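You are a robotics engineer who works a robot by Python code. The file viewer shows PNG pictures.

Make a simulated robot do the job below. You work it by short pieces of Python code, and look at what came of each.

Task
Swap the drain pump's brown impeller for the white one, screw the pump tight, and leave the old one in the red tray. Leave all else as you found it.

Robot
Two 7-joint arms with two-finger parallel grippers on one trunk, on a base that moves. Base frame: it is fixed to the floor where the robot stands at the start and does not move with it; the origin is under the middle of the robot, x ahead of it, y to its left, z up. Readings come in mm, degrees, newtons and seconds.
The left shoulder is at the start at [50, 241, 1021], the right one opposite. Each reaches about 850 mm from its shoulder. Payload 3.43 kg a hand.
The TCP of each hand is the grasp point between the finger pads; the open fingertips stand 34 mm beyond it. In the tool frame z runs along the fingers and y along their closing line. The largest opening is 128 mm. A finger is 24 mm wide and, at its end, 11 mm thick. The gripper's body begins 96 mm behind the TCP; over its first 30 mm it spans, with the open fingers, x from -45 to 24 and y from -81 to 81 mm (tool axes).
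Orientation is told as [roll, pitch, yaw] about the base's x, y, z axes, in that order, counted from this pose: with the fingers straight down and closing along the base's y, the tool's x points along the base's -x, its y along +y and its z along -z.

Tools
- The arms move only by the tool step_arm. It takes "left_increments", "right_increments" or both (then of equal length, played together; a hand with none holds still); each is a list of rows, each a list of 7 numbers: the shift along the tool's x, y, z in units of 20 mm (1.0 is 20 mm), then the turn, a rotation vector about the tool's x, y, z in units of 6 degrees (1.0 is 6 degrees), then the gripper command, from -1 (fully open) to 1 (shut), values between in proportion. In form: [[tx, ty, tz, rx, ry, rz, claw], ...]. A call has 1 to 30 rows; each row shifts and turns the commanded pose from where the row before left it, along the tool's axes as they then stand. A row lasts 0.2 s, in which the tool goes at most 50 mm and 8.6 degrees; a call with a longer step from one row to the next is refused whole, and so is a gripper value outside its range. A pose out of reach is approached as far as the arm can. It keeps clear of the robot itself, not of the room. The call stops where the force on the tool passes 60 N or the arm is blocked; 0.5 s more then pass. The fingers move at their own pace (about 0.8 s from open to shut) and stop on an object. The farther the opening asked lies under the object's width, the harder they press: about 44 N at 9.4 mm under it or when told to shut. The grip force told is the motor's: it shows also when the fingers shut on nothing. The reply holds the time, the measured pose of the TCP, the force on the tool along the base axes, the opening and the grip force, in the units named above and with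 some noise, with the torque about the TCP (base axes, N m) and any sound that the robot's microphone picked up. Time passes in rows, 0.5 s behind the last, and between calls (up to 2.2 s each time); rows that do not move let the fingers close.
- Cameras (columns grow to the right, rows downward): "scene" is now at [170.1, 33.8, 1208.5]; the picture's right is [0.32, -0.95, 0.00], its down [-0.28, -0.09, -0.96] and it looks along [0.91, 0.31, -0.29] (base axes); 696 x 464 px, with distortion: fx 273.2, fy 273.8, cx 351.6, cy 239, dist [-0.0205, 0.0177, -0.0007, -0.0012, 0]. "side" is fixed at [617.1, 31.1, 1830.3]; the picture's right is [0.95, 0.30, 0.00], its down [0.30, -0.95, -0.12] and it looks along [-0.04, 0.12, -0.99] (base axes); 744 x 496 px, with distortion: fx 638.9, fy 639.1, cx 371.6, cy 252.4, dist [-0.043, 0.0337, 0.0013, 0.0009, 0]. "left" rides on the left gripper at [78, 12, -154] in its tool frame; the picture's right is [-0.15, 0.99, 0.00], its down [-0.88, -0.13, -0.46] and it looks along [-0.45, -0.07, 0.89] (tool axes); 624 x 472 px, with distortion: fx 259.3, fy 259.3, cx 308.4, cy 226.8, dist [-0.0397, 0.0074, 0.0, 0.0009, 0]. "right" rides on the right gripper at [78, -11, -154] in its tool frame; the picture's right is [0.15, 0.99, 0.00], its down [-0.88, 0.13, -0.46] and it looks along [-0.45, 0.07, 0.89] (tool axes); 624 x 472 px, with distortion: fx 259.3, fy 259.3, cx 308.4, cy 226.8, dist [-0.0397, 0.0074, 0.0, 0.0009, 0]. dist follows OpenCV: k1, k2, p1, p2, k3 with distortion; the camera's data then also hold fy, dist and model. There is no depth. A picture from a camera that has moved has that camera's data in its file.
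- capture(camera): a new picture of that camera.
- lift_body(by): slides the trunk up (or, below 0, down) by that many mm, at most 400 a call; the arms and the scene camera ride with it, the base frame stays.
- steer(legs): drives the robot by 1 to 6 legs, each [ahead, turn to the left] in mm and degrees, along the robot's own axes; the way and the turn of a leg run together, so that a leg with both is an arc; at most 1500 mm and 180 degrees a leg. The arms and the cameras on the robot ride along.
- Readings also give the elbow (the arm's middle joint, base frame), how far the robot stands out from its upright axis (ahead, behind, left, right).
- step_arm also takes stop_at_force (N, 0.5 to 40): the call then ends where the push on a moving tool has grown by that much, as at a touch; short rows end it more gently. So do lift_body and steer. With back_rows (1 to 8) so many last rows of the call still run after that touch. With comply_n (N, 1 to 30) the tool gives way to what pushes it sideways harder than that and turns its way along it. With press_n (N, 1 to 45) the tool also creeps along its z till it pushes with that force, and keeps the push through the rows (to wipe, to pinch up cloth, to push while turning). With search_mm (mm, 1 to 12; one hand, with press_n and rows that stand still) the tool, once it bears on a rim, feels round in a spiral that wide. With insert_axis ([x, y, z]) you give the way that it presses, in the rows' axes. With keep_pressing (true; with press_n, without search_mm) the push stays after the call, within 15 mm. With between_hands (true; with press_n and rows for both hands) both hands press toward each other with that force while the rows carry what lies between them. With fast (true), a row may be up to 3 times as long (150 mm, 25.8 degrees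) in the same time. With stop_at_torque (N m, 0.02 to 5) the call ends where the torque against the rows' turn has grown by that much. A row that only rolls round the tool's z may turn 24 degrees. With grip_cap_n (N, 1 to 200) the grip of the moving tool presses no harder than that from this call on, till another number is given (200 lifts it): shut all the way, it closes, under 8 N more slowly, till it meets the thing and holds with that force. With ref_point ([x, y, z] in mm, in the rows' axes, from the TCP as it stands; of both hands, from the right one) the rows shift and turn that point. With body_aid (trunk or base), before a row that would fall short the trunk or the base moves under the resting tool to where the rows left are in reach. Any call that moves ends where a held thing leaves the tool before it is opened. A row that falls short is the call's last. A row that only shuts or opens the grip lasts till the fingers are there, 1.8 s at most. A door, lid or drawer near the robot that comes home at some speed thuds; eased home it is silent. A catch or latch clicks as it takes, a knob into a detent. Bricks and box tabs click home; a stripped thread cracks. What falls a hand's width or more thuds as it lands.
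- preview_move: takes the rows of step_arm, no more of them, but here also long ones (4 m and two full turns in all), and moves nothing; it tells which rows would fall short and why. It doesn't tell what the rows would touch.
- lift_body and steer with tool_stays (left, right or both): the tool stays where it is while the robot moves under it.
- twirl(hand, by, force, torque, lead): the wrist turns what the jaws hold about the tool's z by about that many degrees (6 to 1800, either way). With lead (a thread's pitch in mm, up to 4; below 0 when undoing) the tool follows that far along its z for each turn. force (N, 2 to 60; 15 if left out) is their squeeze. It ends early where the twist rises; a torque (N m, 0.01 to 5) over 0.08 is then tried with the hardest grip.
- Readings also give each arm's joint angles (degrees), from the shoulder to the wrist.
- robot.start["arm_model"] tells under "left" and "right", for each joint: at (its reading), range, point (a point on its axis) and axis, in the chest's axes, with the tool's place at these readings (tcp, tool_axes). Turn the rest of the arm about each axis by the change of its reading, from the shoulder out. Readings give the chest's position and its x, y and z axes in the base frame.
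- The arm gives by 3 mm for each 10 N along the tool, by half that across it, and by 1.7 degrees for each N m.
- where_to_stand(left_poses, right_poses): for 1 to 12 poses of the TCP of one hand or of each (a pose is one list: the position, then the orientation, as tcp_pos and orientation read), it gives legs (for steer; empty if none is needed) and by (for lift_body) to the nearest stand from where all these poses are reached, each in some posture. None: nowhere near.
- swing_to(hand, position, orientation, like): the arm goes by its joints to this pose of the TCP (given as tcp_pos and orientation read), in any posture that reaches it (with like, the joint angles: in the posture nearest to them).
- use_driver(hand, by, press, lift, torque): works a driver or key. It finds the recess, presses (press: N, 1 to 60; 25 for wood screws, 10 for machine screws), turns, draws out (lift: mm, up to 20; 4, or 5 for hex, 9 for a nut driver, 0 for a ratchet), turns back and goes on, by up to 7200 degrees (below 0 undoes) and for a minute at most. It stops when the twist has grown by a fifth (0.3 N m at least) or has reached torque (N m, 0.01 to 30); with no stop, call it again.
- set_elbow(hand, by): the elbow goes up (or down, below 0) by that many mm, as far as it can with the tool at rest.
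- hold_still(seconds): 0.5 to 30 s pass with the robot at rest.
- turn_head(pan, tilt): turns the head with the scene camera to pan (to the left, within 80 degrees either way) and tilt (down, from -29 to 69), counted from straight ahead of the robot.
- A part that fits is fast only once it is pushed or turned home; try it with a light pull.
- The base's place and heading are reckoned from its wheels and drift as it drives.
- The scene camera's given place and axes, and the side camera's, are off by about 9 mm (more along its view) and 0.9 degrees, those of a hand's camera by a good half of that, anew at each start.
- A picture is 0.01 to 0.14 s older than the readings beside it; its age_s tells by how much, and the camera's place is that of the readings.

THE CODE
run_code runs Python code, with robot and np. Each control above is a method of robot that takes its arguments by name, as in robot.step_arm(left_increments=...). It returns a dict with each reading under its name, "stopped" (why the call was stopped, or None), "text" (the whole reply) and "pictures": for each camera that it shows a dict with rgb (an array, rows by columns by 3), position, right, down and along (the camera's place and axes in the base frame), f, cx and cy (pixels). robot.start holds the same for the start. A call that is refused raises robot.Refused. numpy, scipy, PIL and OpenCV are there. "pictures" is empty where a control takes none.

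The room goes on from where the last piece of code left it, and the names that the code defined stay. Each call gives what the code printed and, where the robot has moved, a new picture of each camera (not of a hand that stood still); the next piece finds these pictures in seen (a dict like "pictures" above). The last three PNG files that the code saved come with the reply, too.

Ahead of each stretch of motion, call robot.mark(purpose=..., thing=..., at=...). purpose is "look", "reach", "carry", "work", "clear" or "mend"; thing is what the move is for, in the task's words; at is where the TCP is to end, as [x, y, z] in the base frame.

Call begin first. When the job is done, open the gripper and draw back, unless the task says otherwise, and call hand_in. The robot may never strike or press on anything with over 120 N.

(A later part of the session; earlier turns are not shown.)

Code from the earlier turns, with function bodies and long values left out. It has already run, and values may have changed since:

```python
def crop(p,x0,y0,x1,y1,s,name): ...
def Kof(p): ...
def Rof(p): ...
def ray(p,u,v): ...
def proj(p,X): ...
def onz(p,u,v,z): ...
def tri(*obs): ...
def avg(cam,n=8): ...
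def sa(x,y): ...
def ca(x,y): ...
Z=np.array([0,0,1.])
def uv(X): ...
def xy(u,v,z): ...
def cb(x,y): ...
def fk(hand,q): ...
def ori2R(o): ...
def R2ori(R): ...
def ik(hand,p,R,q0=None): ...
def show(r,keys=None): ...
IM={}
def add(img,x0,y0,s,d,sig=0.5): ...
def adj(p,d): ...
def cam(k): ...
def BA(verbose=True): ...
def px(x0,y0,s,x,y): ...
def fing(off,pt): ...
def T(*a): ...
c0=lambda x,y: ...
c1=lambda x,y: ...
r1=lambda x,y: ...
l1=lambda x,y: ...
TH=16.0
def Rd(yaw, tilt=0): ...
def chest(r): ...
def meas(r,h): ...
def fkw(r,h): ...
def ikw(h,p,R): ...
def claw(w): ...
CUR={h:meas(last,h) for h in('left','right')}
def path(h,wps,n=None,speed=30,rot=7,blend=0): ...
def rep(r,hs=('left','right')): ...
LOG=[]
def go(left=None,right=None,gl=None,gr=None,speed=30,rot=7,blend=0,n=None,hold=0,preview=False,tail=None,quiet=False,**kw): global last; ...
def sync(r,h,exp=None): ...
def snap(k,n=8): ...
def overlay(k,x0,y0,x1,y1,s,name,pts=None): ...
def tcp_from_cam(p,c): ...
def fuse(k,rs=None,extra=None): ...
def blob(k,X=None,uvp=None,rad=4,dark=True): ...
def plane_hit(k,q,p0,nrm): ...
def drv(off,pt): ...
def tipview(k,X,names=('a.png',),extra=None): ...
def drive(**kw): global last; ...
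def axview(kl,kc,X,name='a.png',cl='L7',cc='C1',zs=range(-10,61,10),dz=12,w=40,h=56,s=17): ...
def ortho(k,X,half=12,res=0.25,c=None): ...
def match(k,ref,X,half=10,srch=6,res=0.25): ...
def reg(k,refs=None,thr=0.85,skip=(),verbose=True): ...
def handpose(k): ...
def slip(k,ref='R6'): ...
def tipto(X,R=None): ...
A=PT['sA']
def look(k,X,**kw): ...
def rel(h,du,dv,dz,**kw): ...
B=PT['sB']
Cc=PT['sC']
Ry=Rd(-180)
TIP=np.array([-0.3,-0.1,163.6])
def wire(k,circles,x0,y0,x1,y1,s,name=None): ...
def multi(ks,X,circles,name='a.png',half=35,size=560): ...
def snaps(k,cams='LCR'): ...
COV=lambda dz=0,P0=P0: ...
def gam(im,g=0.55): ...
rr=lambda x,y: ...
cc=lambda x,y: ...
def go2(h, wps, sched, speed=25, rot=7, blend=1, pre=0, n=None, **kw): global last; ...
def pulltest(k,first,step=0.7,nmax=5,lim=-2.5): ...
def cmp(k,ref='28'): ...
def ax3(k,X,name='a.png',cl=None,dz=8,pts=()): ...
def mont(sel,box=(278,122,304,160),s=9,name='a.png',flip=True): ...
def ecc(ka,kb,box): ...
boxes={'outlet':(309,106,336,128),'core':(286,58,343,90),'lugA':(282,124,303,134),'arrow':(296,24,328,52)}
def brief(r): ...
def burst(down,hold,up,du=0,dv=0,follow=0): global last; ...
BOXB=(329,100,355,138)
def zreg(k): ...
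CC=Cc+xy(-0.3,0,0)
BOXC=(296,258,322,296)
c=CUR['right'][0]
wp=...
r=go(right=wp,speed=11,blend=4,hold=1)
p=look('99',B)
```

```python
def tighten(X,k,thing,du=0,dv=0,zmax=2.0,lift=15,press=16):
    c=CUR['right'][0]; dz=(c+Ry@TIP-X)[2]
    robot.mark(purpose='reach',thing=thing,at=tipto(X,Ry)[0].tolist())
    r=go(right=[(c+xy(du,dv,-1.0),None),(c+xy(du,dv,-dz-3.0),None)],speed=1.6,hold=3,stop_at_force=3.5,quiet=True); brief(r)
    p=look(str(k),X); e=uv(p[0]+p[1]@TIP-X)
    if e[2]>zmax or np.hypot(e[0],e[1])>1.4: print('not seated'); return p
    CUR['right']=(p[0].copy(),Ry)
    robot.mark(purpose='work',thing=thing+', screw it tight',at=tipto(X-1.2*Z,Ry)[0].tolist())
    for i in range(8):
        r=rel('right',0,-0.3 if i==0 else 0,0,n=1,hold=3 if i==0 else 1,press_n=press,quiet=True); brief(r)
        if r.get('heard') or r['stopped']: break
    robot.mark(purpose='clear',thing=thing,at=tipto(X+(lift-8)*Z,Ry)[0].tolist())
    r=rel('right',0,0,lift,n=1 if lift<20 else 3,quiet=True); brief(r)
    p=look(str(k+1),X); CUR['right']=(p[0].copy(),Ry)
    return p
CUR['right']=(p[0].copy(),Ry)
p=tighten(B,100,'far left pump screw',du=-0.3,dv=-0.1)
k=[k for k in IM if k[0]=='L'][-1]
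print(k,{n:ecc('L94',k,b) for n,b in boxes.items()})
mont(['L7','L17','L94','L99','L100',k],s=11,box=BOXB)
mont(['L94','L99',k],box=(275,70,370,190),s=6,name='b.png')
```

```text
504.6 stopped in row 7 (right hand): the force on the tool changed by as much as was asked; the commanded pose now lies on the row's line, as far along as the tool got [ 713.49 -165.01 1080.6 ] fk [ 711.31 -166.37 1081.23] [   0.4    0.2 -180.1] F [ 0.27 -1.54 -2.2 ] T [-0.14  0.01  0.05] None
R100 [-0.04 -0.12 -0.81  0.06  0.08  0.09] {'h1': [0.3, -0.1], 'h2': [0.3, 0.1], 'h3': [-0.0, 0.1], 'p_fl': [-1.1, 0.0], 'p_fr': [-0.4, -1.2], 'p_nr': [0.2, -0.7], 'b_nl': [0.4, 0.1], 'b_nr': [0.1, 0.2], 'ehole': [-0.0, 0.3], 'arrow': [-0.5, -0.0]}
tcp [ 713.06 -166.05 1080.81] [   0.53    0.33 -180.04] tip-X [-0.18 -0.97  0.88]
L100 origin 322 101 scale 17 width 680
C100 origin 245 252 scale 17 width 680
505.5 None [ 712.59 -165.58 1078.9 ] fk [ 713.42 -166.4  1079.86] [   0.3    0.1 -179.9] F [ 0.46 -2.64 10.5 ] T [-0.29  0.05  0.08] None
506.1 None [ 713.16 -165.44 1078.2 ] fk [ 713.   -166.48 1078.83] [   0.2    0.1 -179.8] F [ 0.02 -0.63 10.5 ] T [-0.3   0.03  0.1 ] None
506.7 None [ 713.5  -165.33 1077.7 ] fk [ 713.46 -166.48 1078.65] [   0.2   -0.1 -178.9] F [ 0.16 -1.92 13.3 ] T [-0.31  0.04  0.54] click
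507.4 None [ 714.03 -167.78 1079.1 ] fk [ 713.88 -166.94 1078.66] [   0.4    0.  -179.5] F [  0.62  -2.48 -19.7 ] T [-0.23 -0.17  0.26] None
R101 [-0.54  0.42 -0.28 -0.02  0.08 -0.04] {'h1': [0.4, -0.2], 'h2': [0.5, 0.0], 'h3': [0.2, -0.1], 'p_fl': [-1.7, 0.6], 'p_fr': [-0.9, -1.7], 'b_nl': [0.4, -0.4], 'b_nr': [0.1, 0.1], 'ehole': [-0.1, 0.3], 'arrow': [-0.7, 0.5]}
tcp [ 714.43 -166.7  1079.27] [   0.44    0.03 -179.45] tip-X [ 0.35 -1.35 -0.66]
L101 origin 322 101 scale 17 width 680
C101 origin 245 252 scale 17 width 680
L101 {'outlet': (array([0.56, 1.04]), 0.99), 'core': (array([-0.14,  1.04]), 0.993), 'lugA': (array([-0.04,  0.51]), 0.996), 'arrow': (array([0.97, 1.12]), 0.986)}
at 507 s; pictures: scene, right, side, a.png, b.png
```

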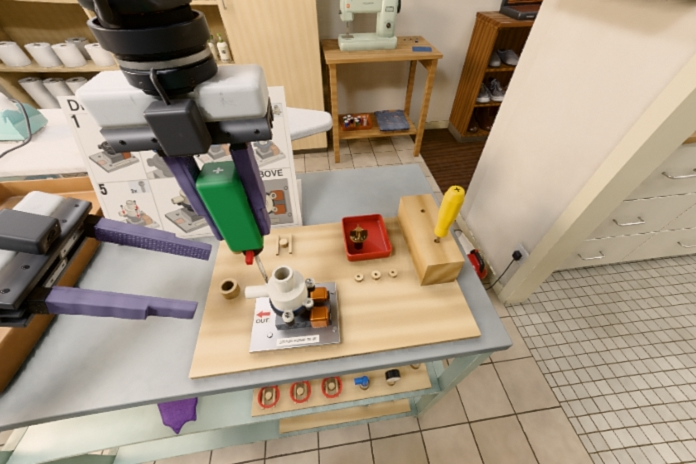

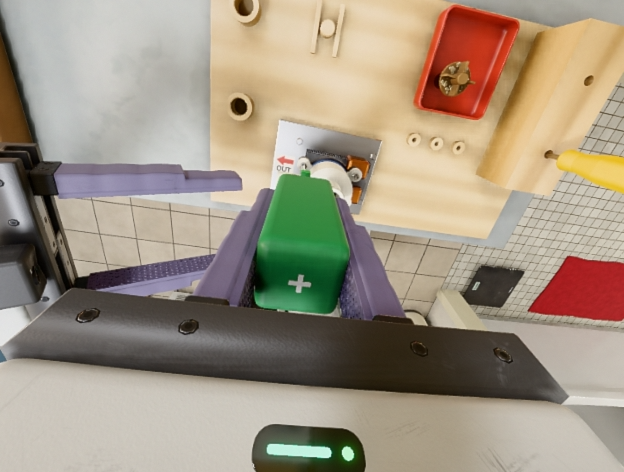

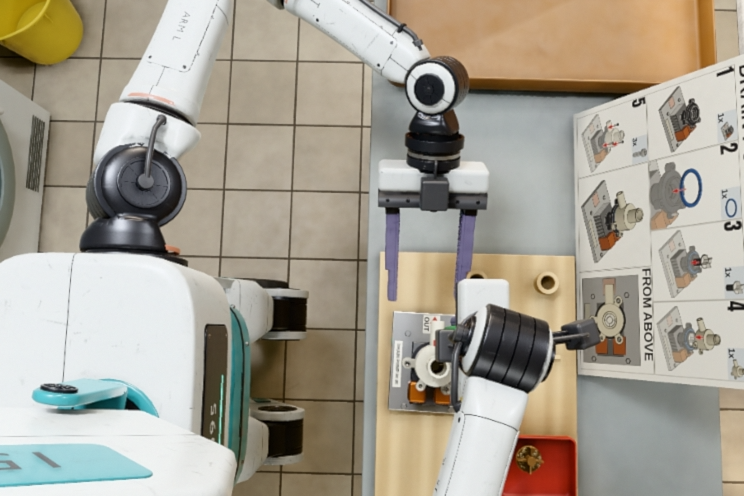

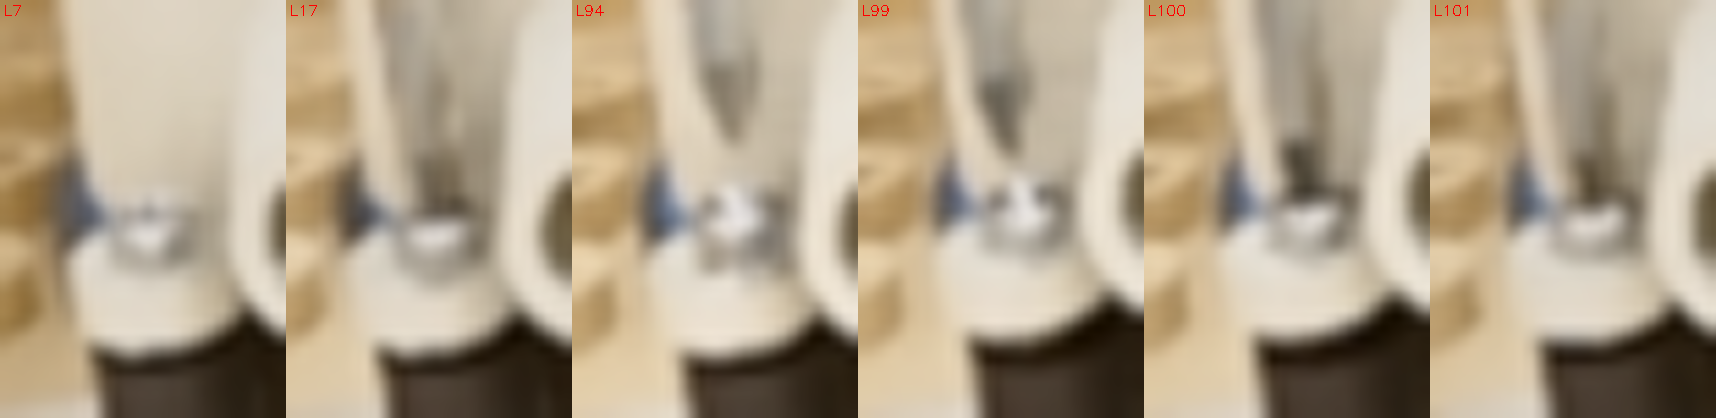

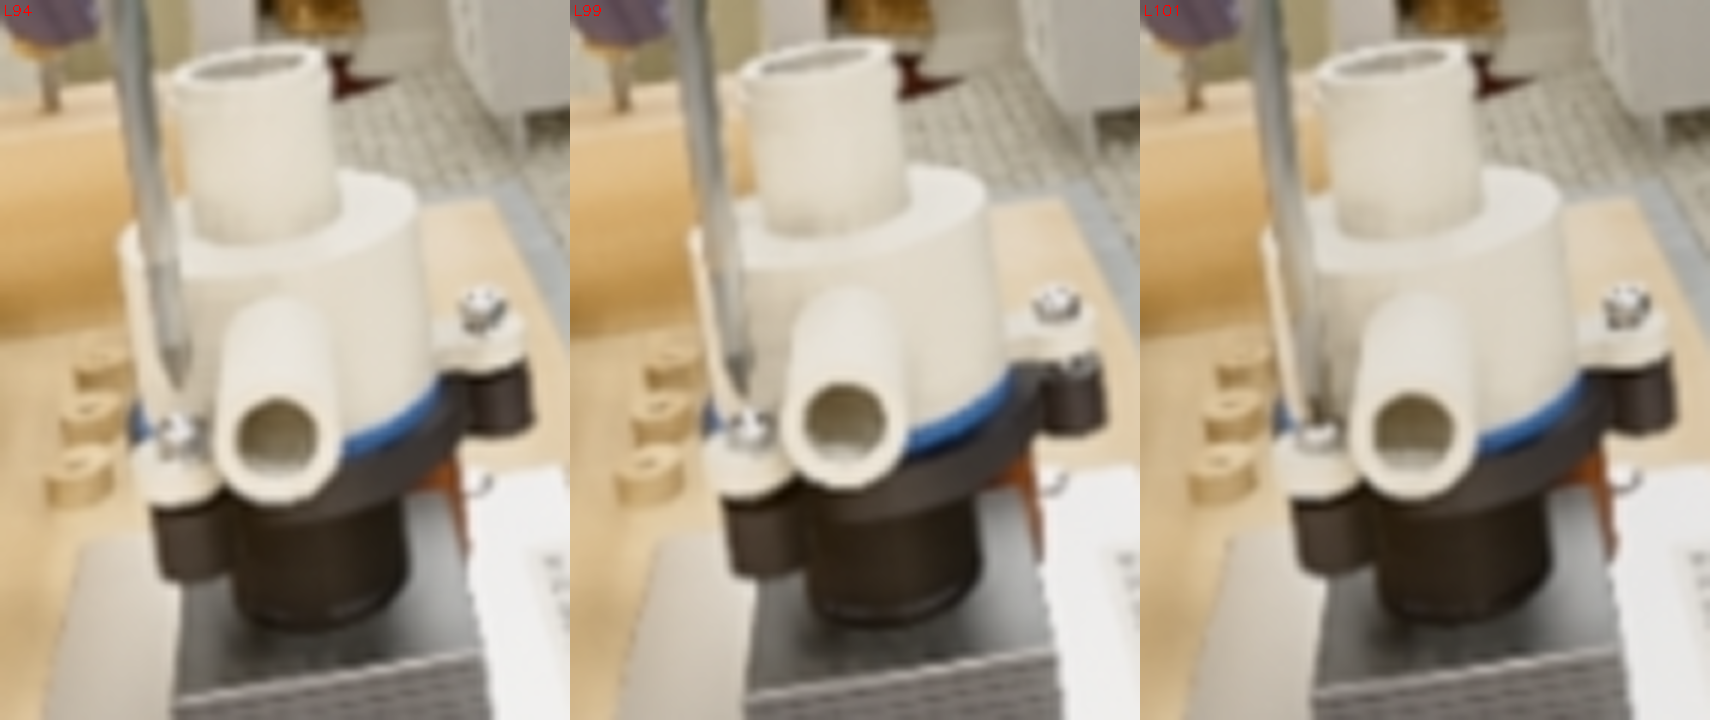

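```python
q=robot.capture(camera='right'); print({k:q[k] for k in q if k.startswith('right_') and 'joint' not in k})
if 'right_force' not in q or q['right_force'][2]<-6:
    robot.mark(purpose='clear',thing='far left pump screw',at=tipto(B+6*Z,Ry)[0].tolist())
    r=robot.step_arm(right_increments=[[0,0,0,0,0,-1.0/6,1]]); last=r; LOG.append(r); sync(r,'right'); brief(r)
p=look('102',B)
print({n:ecc('L94','L102',b) for n,b in boxes.items()}); slip('R102')
mont(['L7','L17','L94','L99','L101','L102'],s=11,box=BOXB)
mont(['L7','L94','L102'],box=(275,70,370,190),s=6,name='b.png')
```

```text
{}
507.8 None [ 713.22 -167.33 1080.8 ] fk [ 712.79 -166.93 1080.71] [   0.6   -0.1 -178.8] F [  0.2   -2.15 -18.  ] T [-0.4   0.    0.17] None
R102 [-0.56 -0.16 -0.48  0.08 -0.    0.2 ] {'h1': [0.3, -0.0], 'h2': [0.4, 0.1], 'h3': [0.2, 0.0], 'p_fl': [-1.1, 0.2], 'p_fr': [-0.6, -1.6], 'b_nl': [0.4, -0.2], 'b_nr': [0.1, 0.1], 'ehole': [-0.1, 0.3], 'arrow': [-0.4, -0.1]}
tcp [ 713.49 -166.31 1080.36] [   0.68    0.06 -178.99] tip-X [-0.48 -1.66  0.43]
L102 origin 322 101 scale 17 width 680
C102 origin 245 252 scale 17 width 680
{'outlet': (array([-0.56,  2.54]), 0.985), 'core': (array([-0.79,  1.81]), 0.991), 'lugA': (array([-0.66,  1.16]), 0.992), 'arrow': (array([0.17, 1.9 ]), 0.985)}
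slip px [[0.06, -1.43], [0.03, 0.64], [0.01, -1.12]]
at 508 s; pictures: scene, side, a.png, b.png
```

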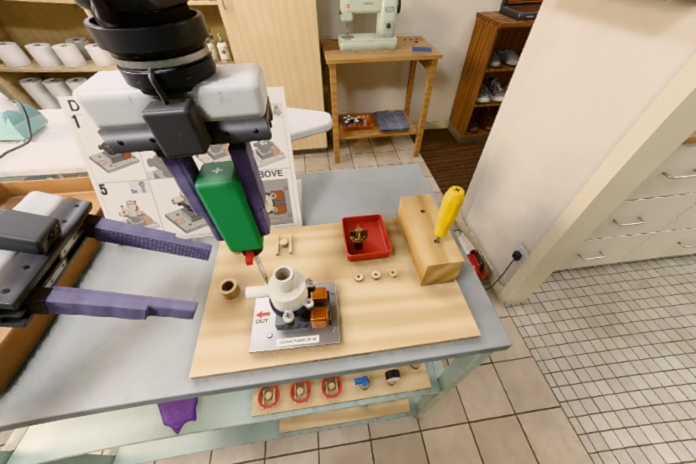

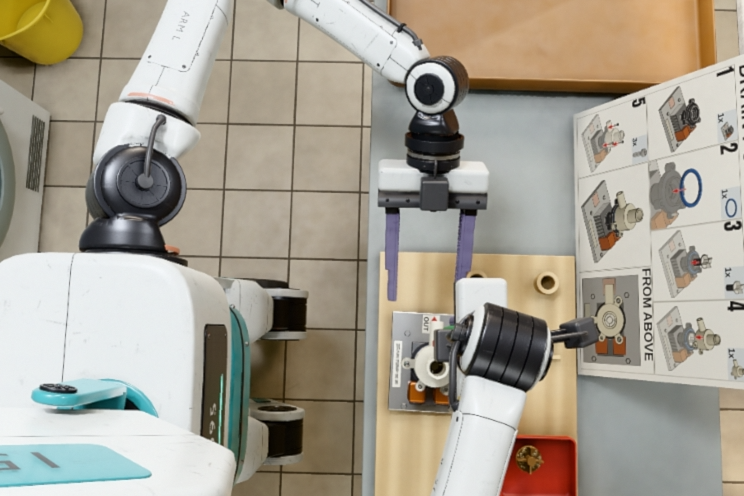

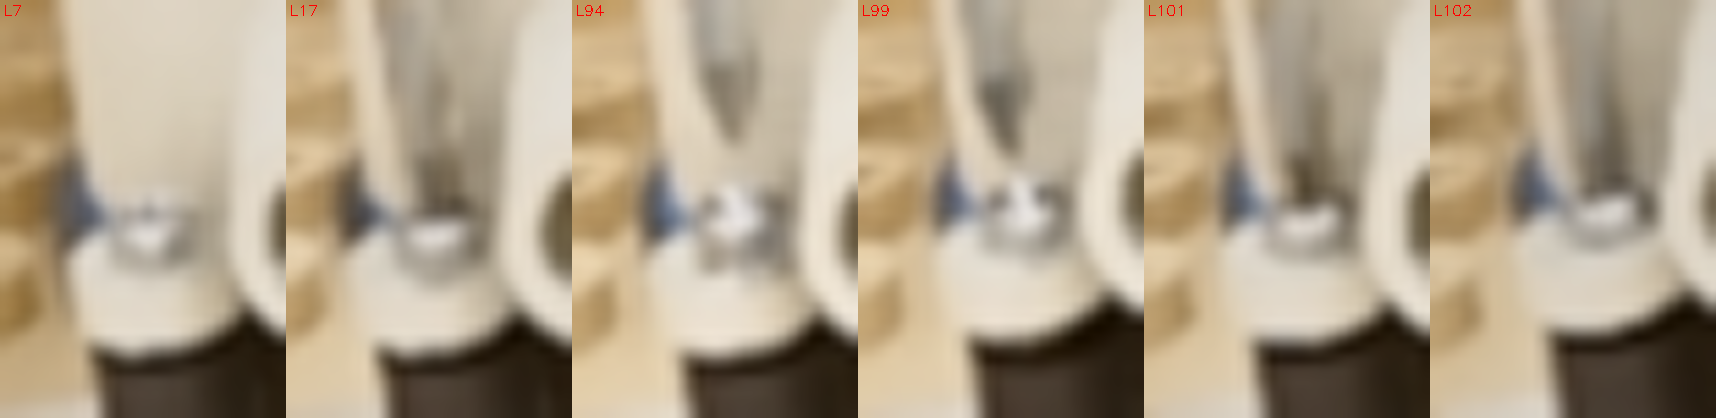

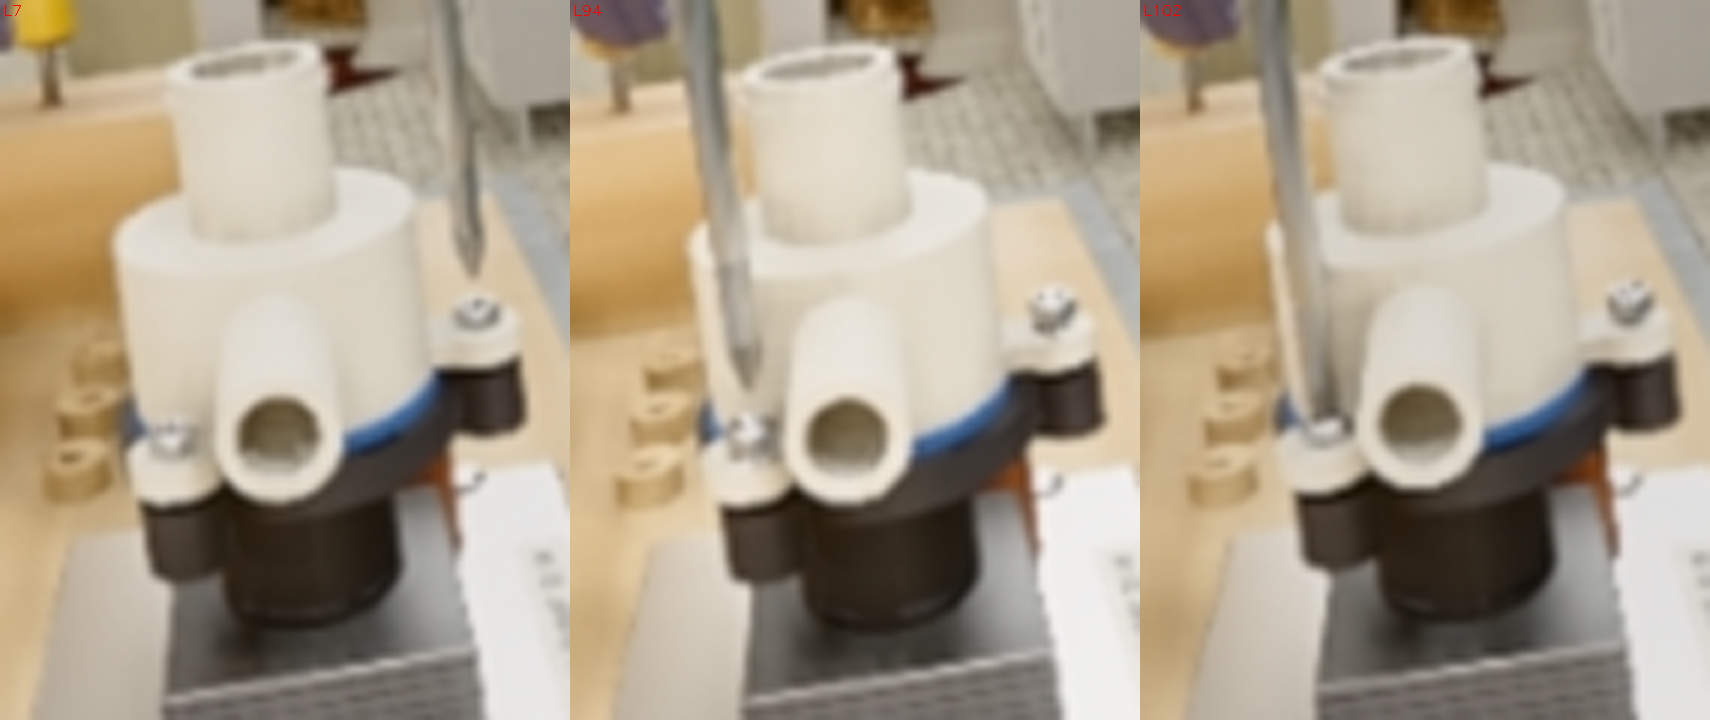

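```python
def nudge(du,dv,dz,yaw,n=2,hold=2,**kw):
    global last
    rows=[[float(a) for a in Ry.T@xy(du,dv,dz)/20/n]+[0,0,-yaw/6/n,1]]*n+[[0]*6+[1]]*hold
    r=robot.step_arm(right_increments=rows,**kw); last=r; LOG.append(r); sync(r,'right'); brief(r); return r
robot.mark(purpose='mend',thing='free the bit from the far left pump screw',at=tipto(B+1*Z,Ry)[0].tolist())
r=nudge(0.2,-1.0,-5.0,1.0,n=3)
p=look('103',B)
print({n:ecc('L94','L103',b) for n,b in boxes.items()})
mont(['L7','L17','L94','L101','L102','L103'],s=11,box=BOXB)
```

```text
508.9 None [ 712.94 -167.56 1080.8 ] fk [ 712.64 -166.66 1079.81] [  -0.3    0.1 -178.2] F [ 0.91  0.25 -3.5 ] T [ 0.01 -0.   -0.05] None
R103 [-0.26  0.   -1.2   0.02  0.08  0.02] {'h2': [0.3, 0.1], 'h3': [0.1, 0.0], 'p_fl': [-0.9, 0.0], 'p_fr': [-0.1, -1.5], 'p_nr': [0.1, -0.4], 'b_nl': [0.3, 0.2], 'b_nr': [0.1, 0.2], 'ehole': [-0.0, 0.2], 'arrow': [-0.3, -0.1]}
tcp [ 713.27 -167.22 1080.9 ] [  -0.17    0.18 -178.16] tip-X [-0.39 -0.14  0.96]
L103 origin 322 101 scale 17 width 680
C103 origin 245 252 scale 17 width 680
{'outlet': (array([-0.16,  0.52]), 0.992), 'core': (array([-0.38,  0.44]), 0.995), 'lugA': (array([-0.26,  0.33]), 0.996), 'arrow': (array([0.05, 0.48]), 0.993)}
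at 509 s; pictures: scene, side, a.png
```

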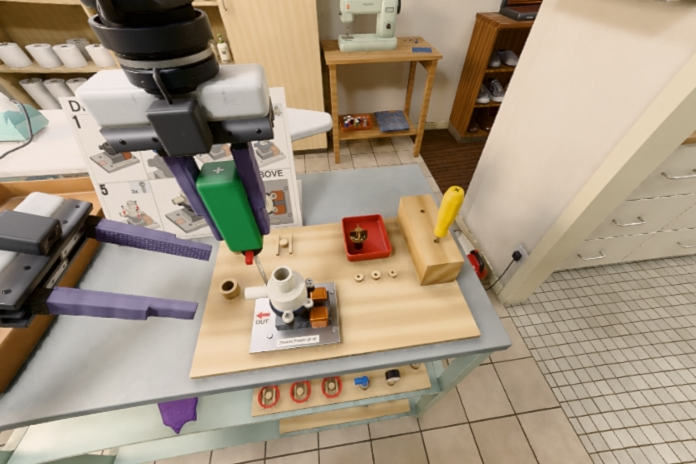

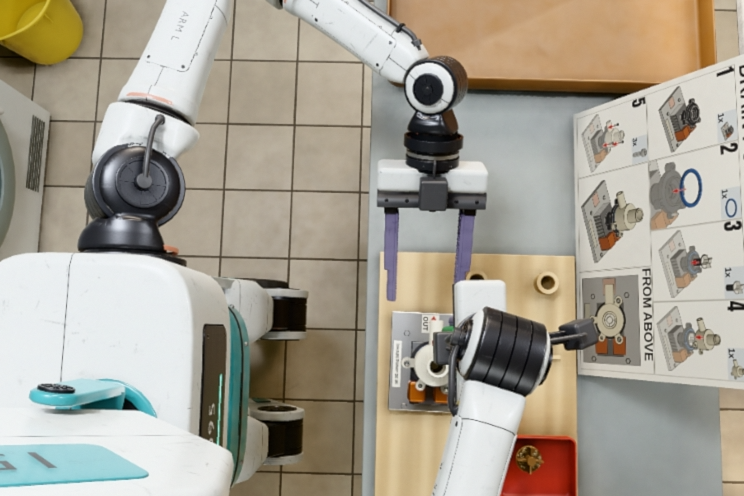

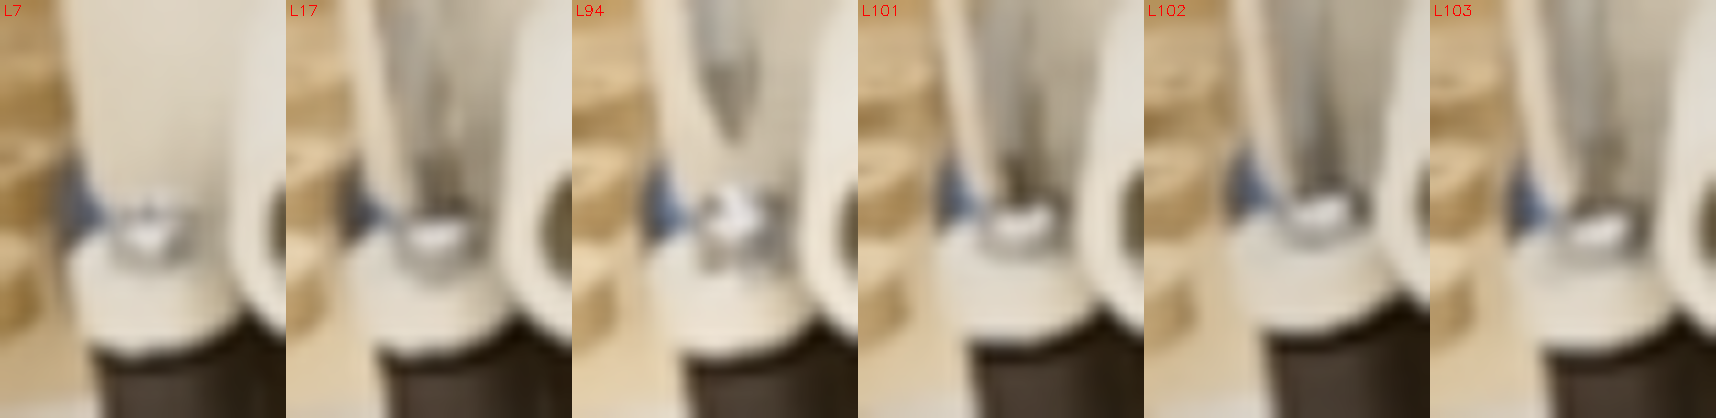

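```python
CUR['right']=(p[0].copy(),Rd(-178.1))
wp=[(p[0]+6*Z,Rd(-178.1)),tipto(B+xy(-1,1,28),Ry),tipto(xy(700,-158,954),Ry),tipto(xy(674,-164,956),Ry),tipto(xy(658,-184,953),Ry),tipto(A+xy(-0.9,0.2,24),Ry),tipto(A+xy(-0.9,0.2,6),Ry)]
robot.mark(purpose='reach',thing='near pump screw',at=wp[-1][0].tolist())
r=go(right=wp,speed=12,blend=5,hold=1)
p=look('104',A)
ax3('104',A,name='b.png',pts=[p[0]+p[1]@TIP])
print({n:ecc('L90','L104',b) for n,b in boxes.items()})
mont(['L7','L76','L83','L84','L90','L104'],s=11)
```

```text
t 512.0 stopped: None chest [ 297.19 -247.1  1171.6 ]
  right [ 655.44 -199.78 1087.3 ] fk [ 654.62 -199.96 1086.1 ] cur [ 655.82 -199.15 1086.23] [  -0.1    0.1 -179.7] F [-0.45  0.24 -3.1 ] T [ 0.04 -0.01  0.  ] w 41.7 43.9 [ 126.    4. -101.   93.  -54.   82.   82.]
   right joints allow a turn about the tool's z of : [120.0, -260.0]
R104 [ 0.16  0.65 -0.8  -0.01  0.02  0.07] {'h1': [0.3, 0.2], 'h2': [0.3, 0.2], 'h3': [-0.1, 0.1], 'p_fl': [-0.9, -0.2], 'p_fr': [-0.4, -2.2], 'p_nl': [0.9, 0.3], 'p_nr': [0.8, -1.7], 'b_nl': [-0.0, -0.2], 'b_nr': [-0.1, 0.1], 'arrow': [-0.3, 0.4]}
tcp [ 655.47 -200.58 1087.21] [  -0.07    0.12 -179.69] tip-X [-1.08 -1.3   7.44]
L104 origin 271 120 scale 17 width 680
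C104 origin 266 282 scale 17 width 680
L104 origin 275 121 scale 15 width 450; C104 origin 272 290 scale 15 width 450; R104 origin 287 143 scale 15 width 450; 
{'outlet': (array([-0.21,  0.39]), 0.991), 'core': (array([-0.53,  0.64]), 0.995), 'lugA': (array([-0.34,  0.4 ]), 0.996), 'arrow': (array([-0.08,  0.64]), 0.993)}
at 512 s; pictures: scene, right, side, b.png, a.png
```

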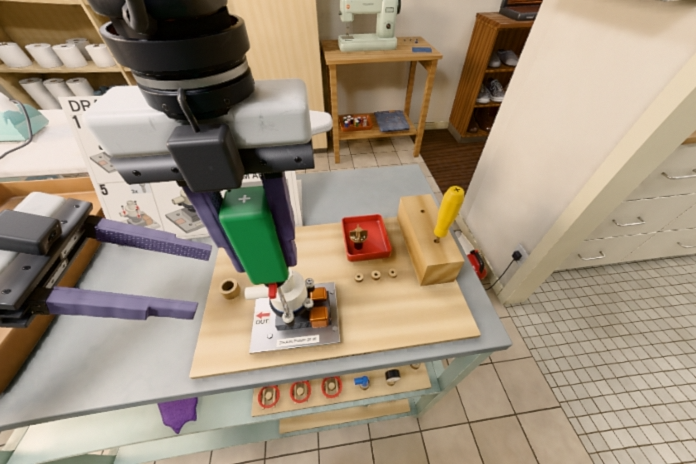

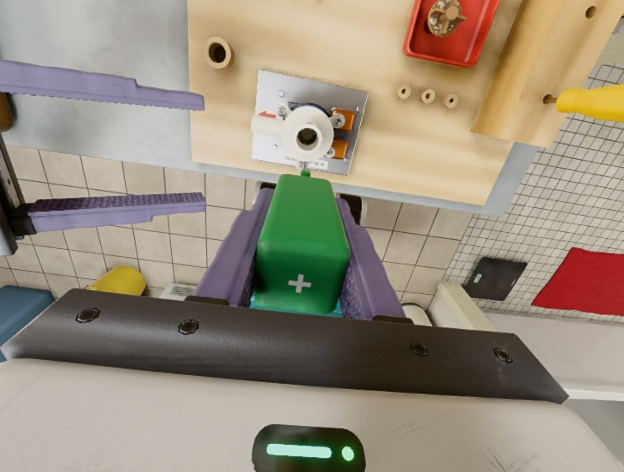

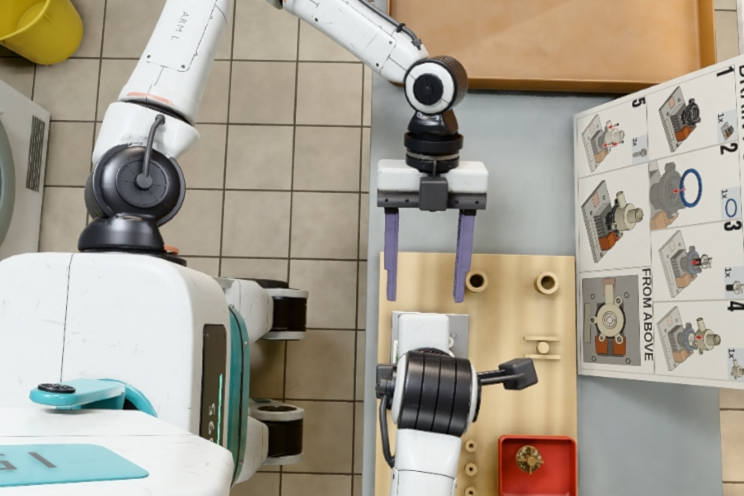

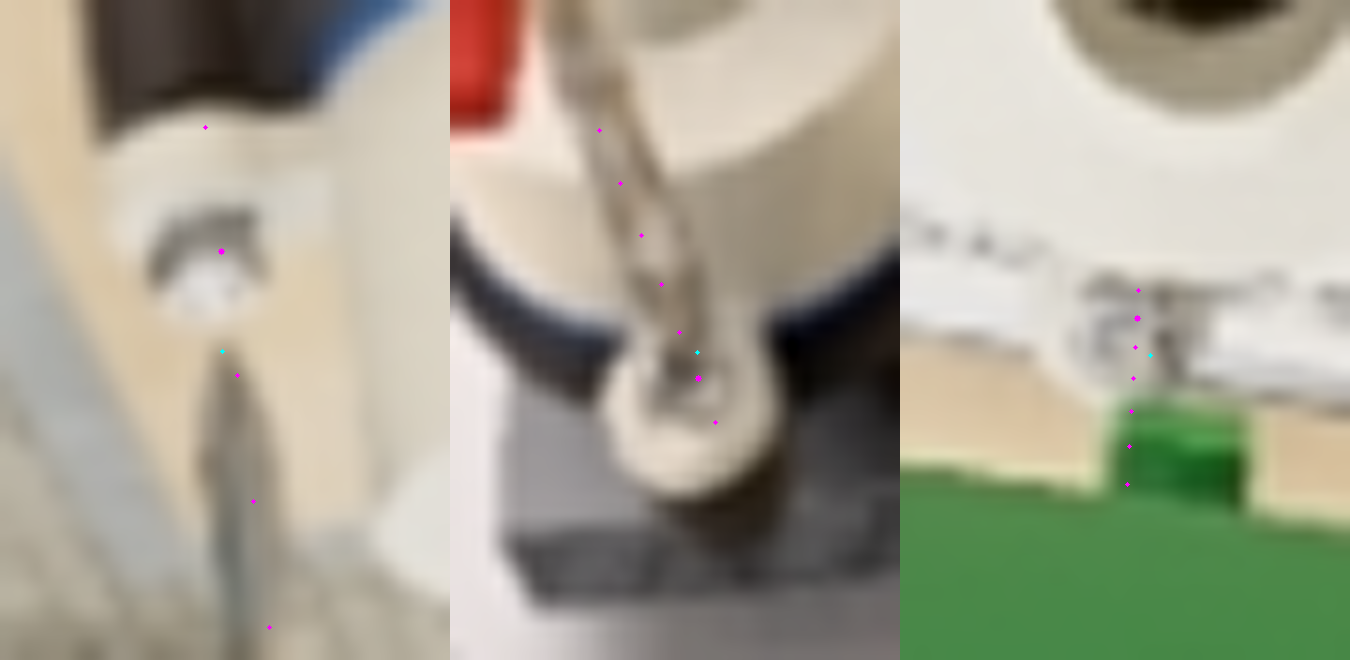

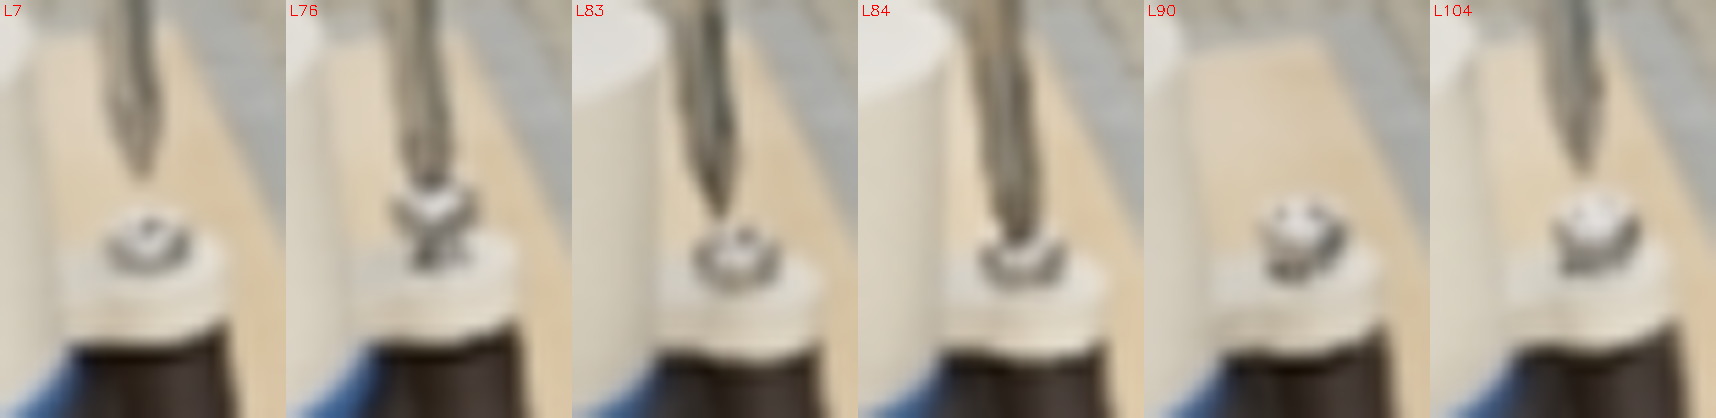

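```python
def tighten(X,k,thing,du=0,dv=0,zmax=2.0,press=16,R0=None):
    global last
    c=CUR['right'][0]; dz=(c+Ry@TIP-X)[2]
    robot.mark(purpose='reach',thing=thing,at=tipto(X,Ry)[0].tolist())
    r=go(right=[(c+xy(du,dv,-1.0),None),(c+xy(du,dv,-dz-3.0),None)],speed=1.6,hold=3,stop_at_force=3.5,quiet=True); brief(r)
    p=look(str(k),X); e=uv(p[0]+p[1]@TIP-X)
    if e[2]>zmax or np.hypot(e[0],e[1])>1.4: print('not seated'); return p
    CUR['right']=(p[0].copy(),Ry)
    Tq=uv(r['right_ft_torque']); cu,cv=np.clip(-Tq[1]*4,-.7,.7),np.clip(Tq[0]*4,-.7,.7)
    robot.mark(purpose='work',thing=thing+', screw it tight',at=tipto(X-1.2*Z,Ry)[0].tolist())
    for i in range(8):
        r=rel('right',cu if i==0 else 0,cv-0.4 if i==0 else 0,0,n=1,hold=2 if i==0 else 1,press_n=press,quiet=True); brief(r)
        if r.get('heard') or r['stopped']: break
    robot.mark(purpose='clear',thing=thing,at=tipto(X+7*Z,Ry)[0].tolist())
    rows=[[0,0,-6.5/20,0,0,0,1],[0,0,-.5/20,0,0,-1/6,1],[0,0,-.5/20,0,0,-1/6,1],[0,0,-7/20,0,0,0,1]]
    r=robot.step_arm(right_increments=rows); last=r; LOG.append(r); sync(r,'right'); brief(r)
    p=look(str(k+1),X); CUR['right']=(p[0].copy(),Rd(R2ori(p[1])[2]-TH))
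    return p
CUR['right']=(p[0].copy(),Ry)
A2=A+xy(-1.1,-0.2,0)
p=tighten(A2,105,'near pump screw',du=-0.1,dv=0.6,zmax=2.3)
k=[k for k in IM if k[0]=='L'][-1]
print(k,{n:ecc('L104',k,b) for n,b in boxes.items()})
mont(['L7','L83','L90','L104','L105',k],s=11)
mont(['L7','L104',k],box=(275,70,370,190),s=6,name='b.png')
```

```text
513.7 stopped in row 6 (right hand): the force on the tool changed by as much as was asked; the commanded pose now lies on the row's line, as far along as the tool got [ 654.82 -199.07 1082.  ] fk [ 653.99 -198.24 1080.82] [  -0.2    0.1 -179.7] F [-0.55  1.31 -1.9 ] T [ 0.11  0.01 -0.02] None
R105 [ 0.28  0.34 -0.59  0.01  0.05  0.04] {'h1': [0.2, 0.2], 'h2': [0.0, 0.1], 'h3': [0.0, 0.3], 'p_fl': [-1.2, -0.3], 'p_fr': [-0.2, -2.1], 'p_nl': [0.8, 0.2], 'p_nr': [0.8, -1.8], 'b_nl': [0.1, -0.1], 'b_nr': [-0.1, 0.2], 'arrow': [-0.4, 0.3]}
tcp [ 654.9  -198.8  1081.87] [  -0.22    0.12 -179.68] tip-X [-0.54  1.1   2.1 ]
L105 origin 270 120 scale 17 width 680
C105 origin 266 283 scale 17 width 680
514.5 None [ 654.78 -198.85 1080.5 ] fk [ 653.9  -198.61 1080.34] [  -0.6    0.4 -179.7] F [-1.23  0.78 14.2 ] T [0.05 0.03 0.01] None
515.3 None [ 654.77 -198.53 1079.8 ] fk [ 653.75 -198.89 1078.77] [  -0.6    0.3 -179.7] F [-1.05  0.31 10.  ] T [ 0.02  0.05 -0.02] None
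516.2 None [ 654.68 -199.55 1078.9 ] fk [ 654.58 -198.21 1077.87] [  -0.3    0.3 -179.6] F [-0.36 -0.52  9.7 ] T [0.03 0.02 0.26] None
516.8 None [ 654.41 -199.05 1078.9 ] fk [ 653.85 -197.56 1077.59] [  -0.2    0.3 -178.6] F [-1.32  0.81 11.9 ] T [-0.02  0.06  0.6 ] click
518.0 None [ 654.22 -197.22 1085.8 ] fk [ 655.08 -198.24 1085.36] [   0.1    0.1 -177.7] F [-0.22 -0.04 -3.1 ] T [ 0.04 -0.02 -0.03] None
R106 [ 1.32  0.39 -0.2  -0.02  0.01  0.11] {'h1': [0.1, 0.1], 'h2': [0.2, -0.0], 'h3': [0.2, 0.2], 'p_fl': [-1.1, -0.3], 'p_fr': [0.0, -2.7], 'p_nl': [0.8, 0.2], 'p_nr': [0.9, -1.5], 'b_nl': [-0.0, -0.0], 'b_nr': [-0.0, 0.1], 'ehole': [-0.1, 0.2], 'arrow': [-0.5, 0.4]}
tcp [ 654.91 -199.15 1085.67] [   0.18    0.13 -177.78] tip-X [-0.49 -0.38  5.9 ]
L106 origin 270 120 scale 17 width 680
C106 origin 266 283 scale 17 width 680
L106 {'outlet': (array([-0.12, -0.58]), 0.994), 'core': (array([-0.03, -0.53]), 0.996), 'lugA': (array([ 0.08, -0.6 ]), 0.998), 'arrow': (array([-0.06, -0.57]), 0.994)}
at 518 s; pictures: scene, side, a.png, b.png
```

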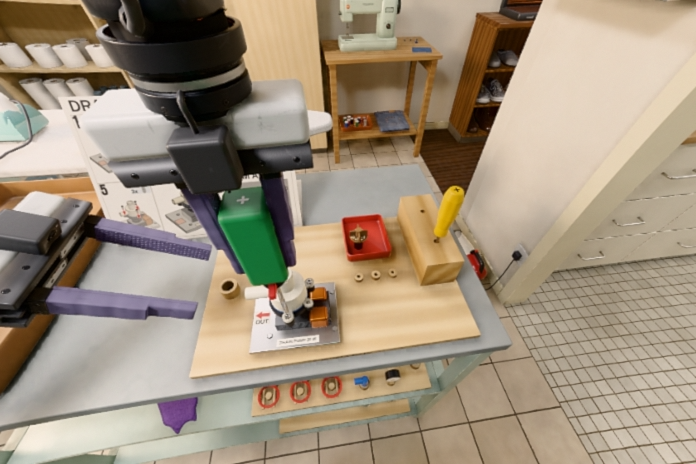

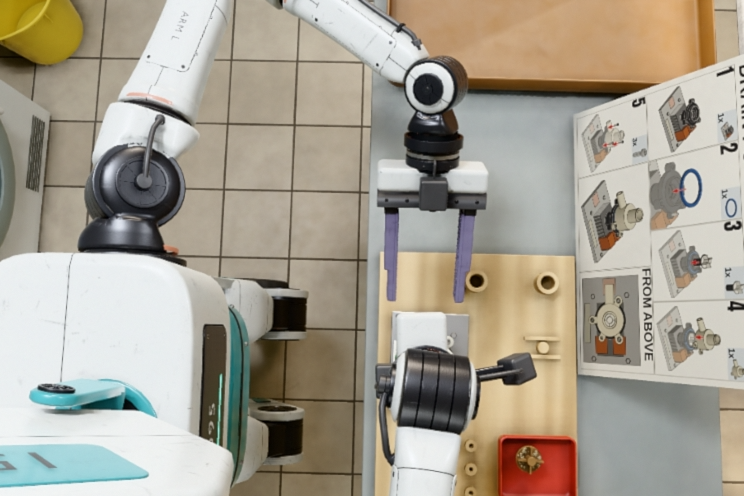

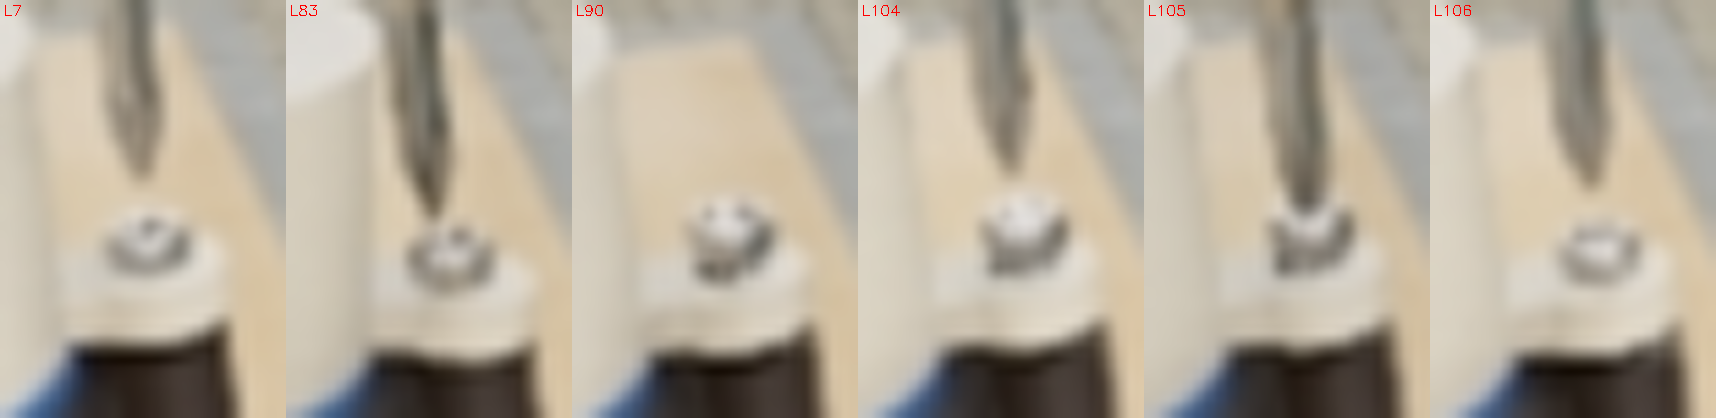

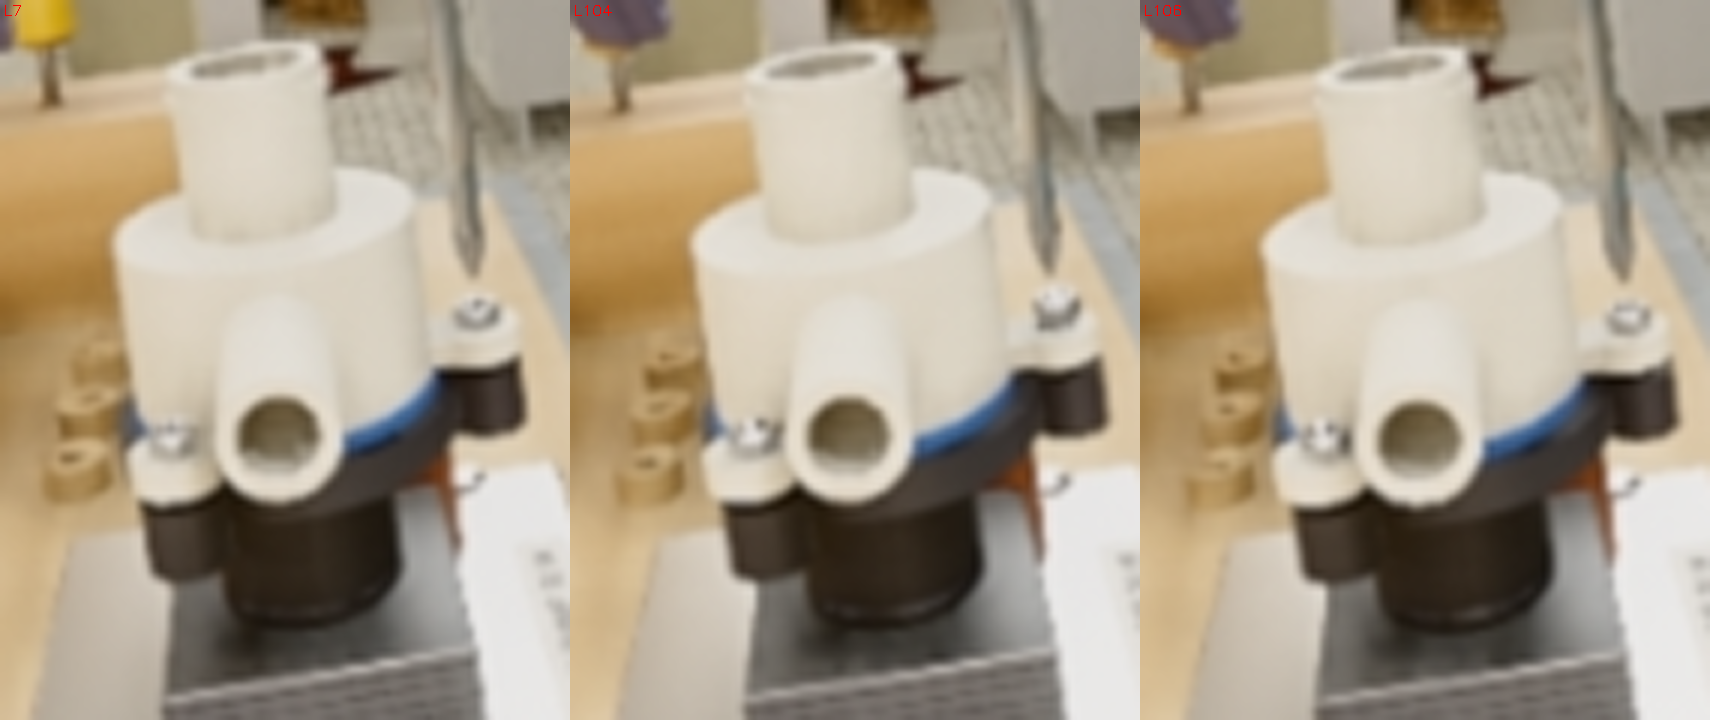

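```python
C2=Cc+xy(-1.9,-0.4,0)
wp=[tipto(xy(652,-208,930),Ry),tipto(xy(661,-230,934),Ry),tipto(xy(682,-244,935),Ry),tipto(xy(703,-243,933),Ry),tipto(C2+12*Z,Ry),tipto(C2+4.5*Z,Ry)]
robot.mark(purpose='reach',thing='far right pump screw',at=wp[-1][0].tolist())
r=go(right=wp,speed=11,blend=4,hold=1)
p=look('107',C2)
ax3('107',C2,name='b.png',pts=[p[0]+p[1]@TIP])
mont(['C7','C21','C22','C98','C106','C107'],s=11,box=BOXC,flip=False)
mont(['R95','R96','R98','R99','R100','R107'],s=11,box=(290,145,316,183),flip=False,name='c.png')
```

```text
t 520.7 stopped: None chest [ 298.23 -247.83 1171.4 ]
  right [ 711.84 -232.87 1083.9 ] fk [ 712.91 -232.49 1083.08] cur [ 711.67 -232.82 1084.14] [   0.     0.1 -179.9] F [-0.48  0.14 -3.2 ] T [-0.01 -0.01 -0.01] w 41.7 44.5 [ 123.    8. -103.   86.  -57.   85.   74.]
   right joints allow a turn about the tool's z of : [130.0, -250.0]
R107 [ 0.32  0.29 -0.51 -0.03  0.1   0.15] {'h1': [0.0, -0.0], 'h2': [0.2, 0.1], 'h3': [0.0, 0.2], 'p_fl': [-1.2, 0.1], 'p_fr': [-0.7, -1.4], 'p_nl': [0.3, 0.1], 'b_nl': [-0.0, -0.1], 'b_nr': [0.1, 0.3], 'ehole': [0.0, 0.1], 'arrow': [0.5, -0.2]}
tcp [ 712.48 -233.16 1084.01] [   0.21    0.14 -180.07] tip-X [ 1.28 -0.98  4.27]
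L107 origin 317 123 scale 17 width 680
C107 origin 287 248 scale 17 width 680
L107 origin 322 124 scale 15 width 450; C107 origin 293 256 scale 15 width 450; R107 origin 287 145 scale 15 width 450;
at 521 s; pictures: scene, right, side, b.png, a.png, c.png
```

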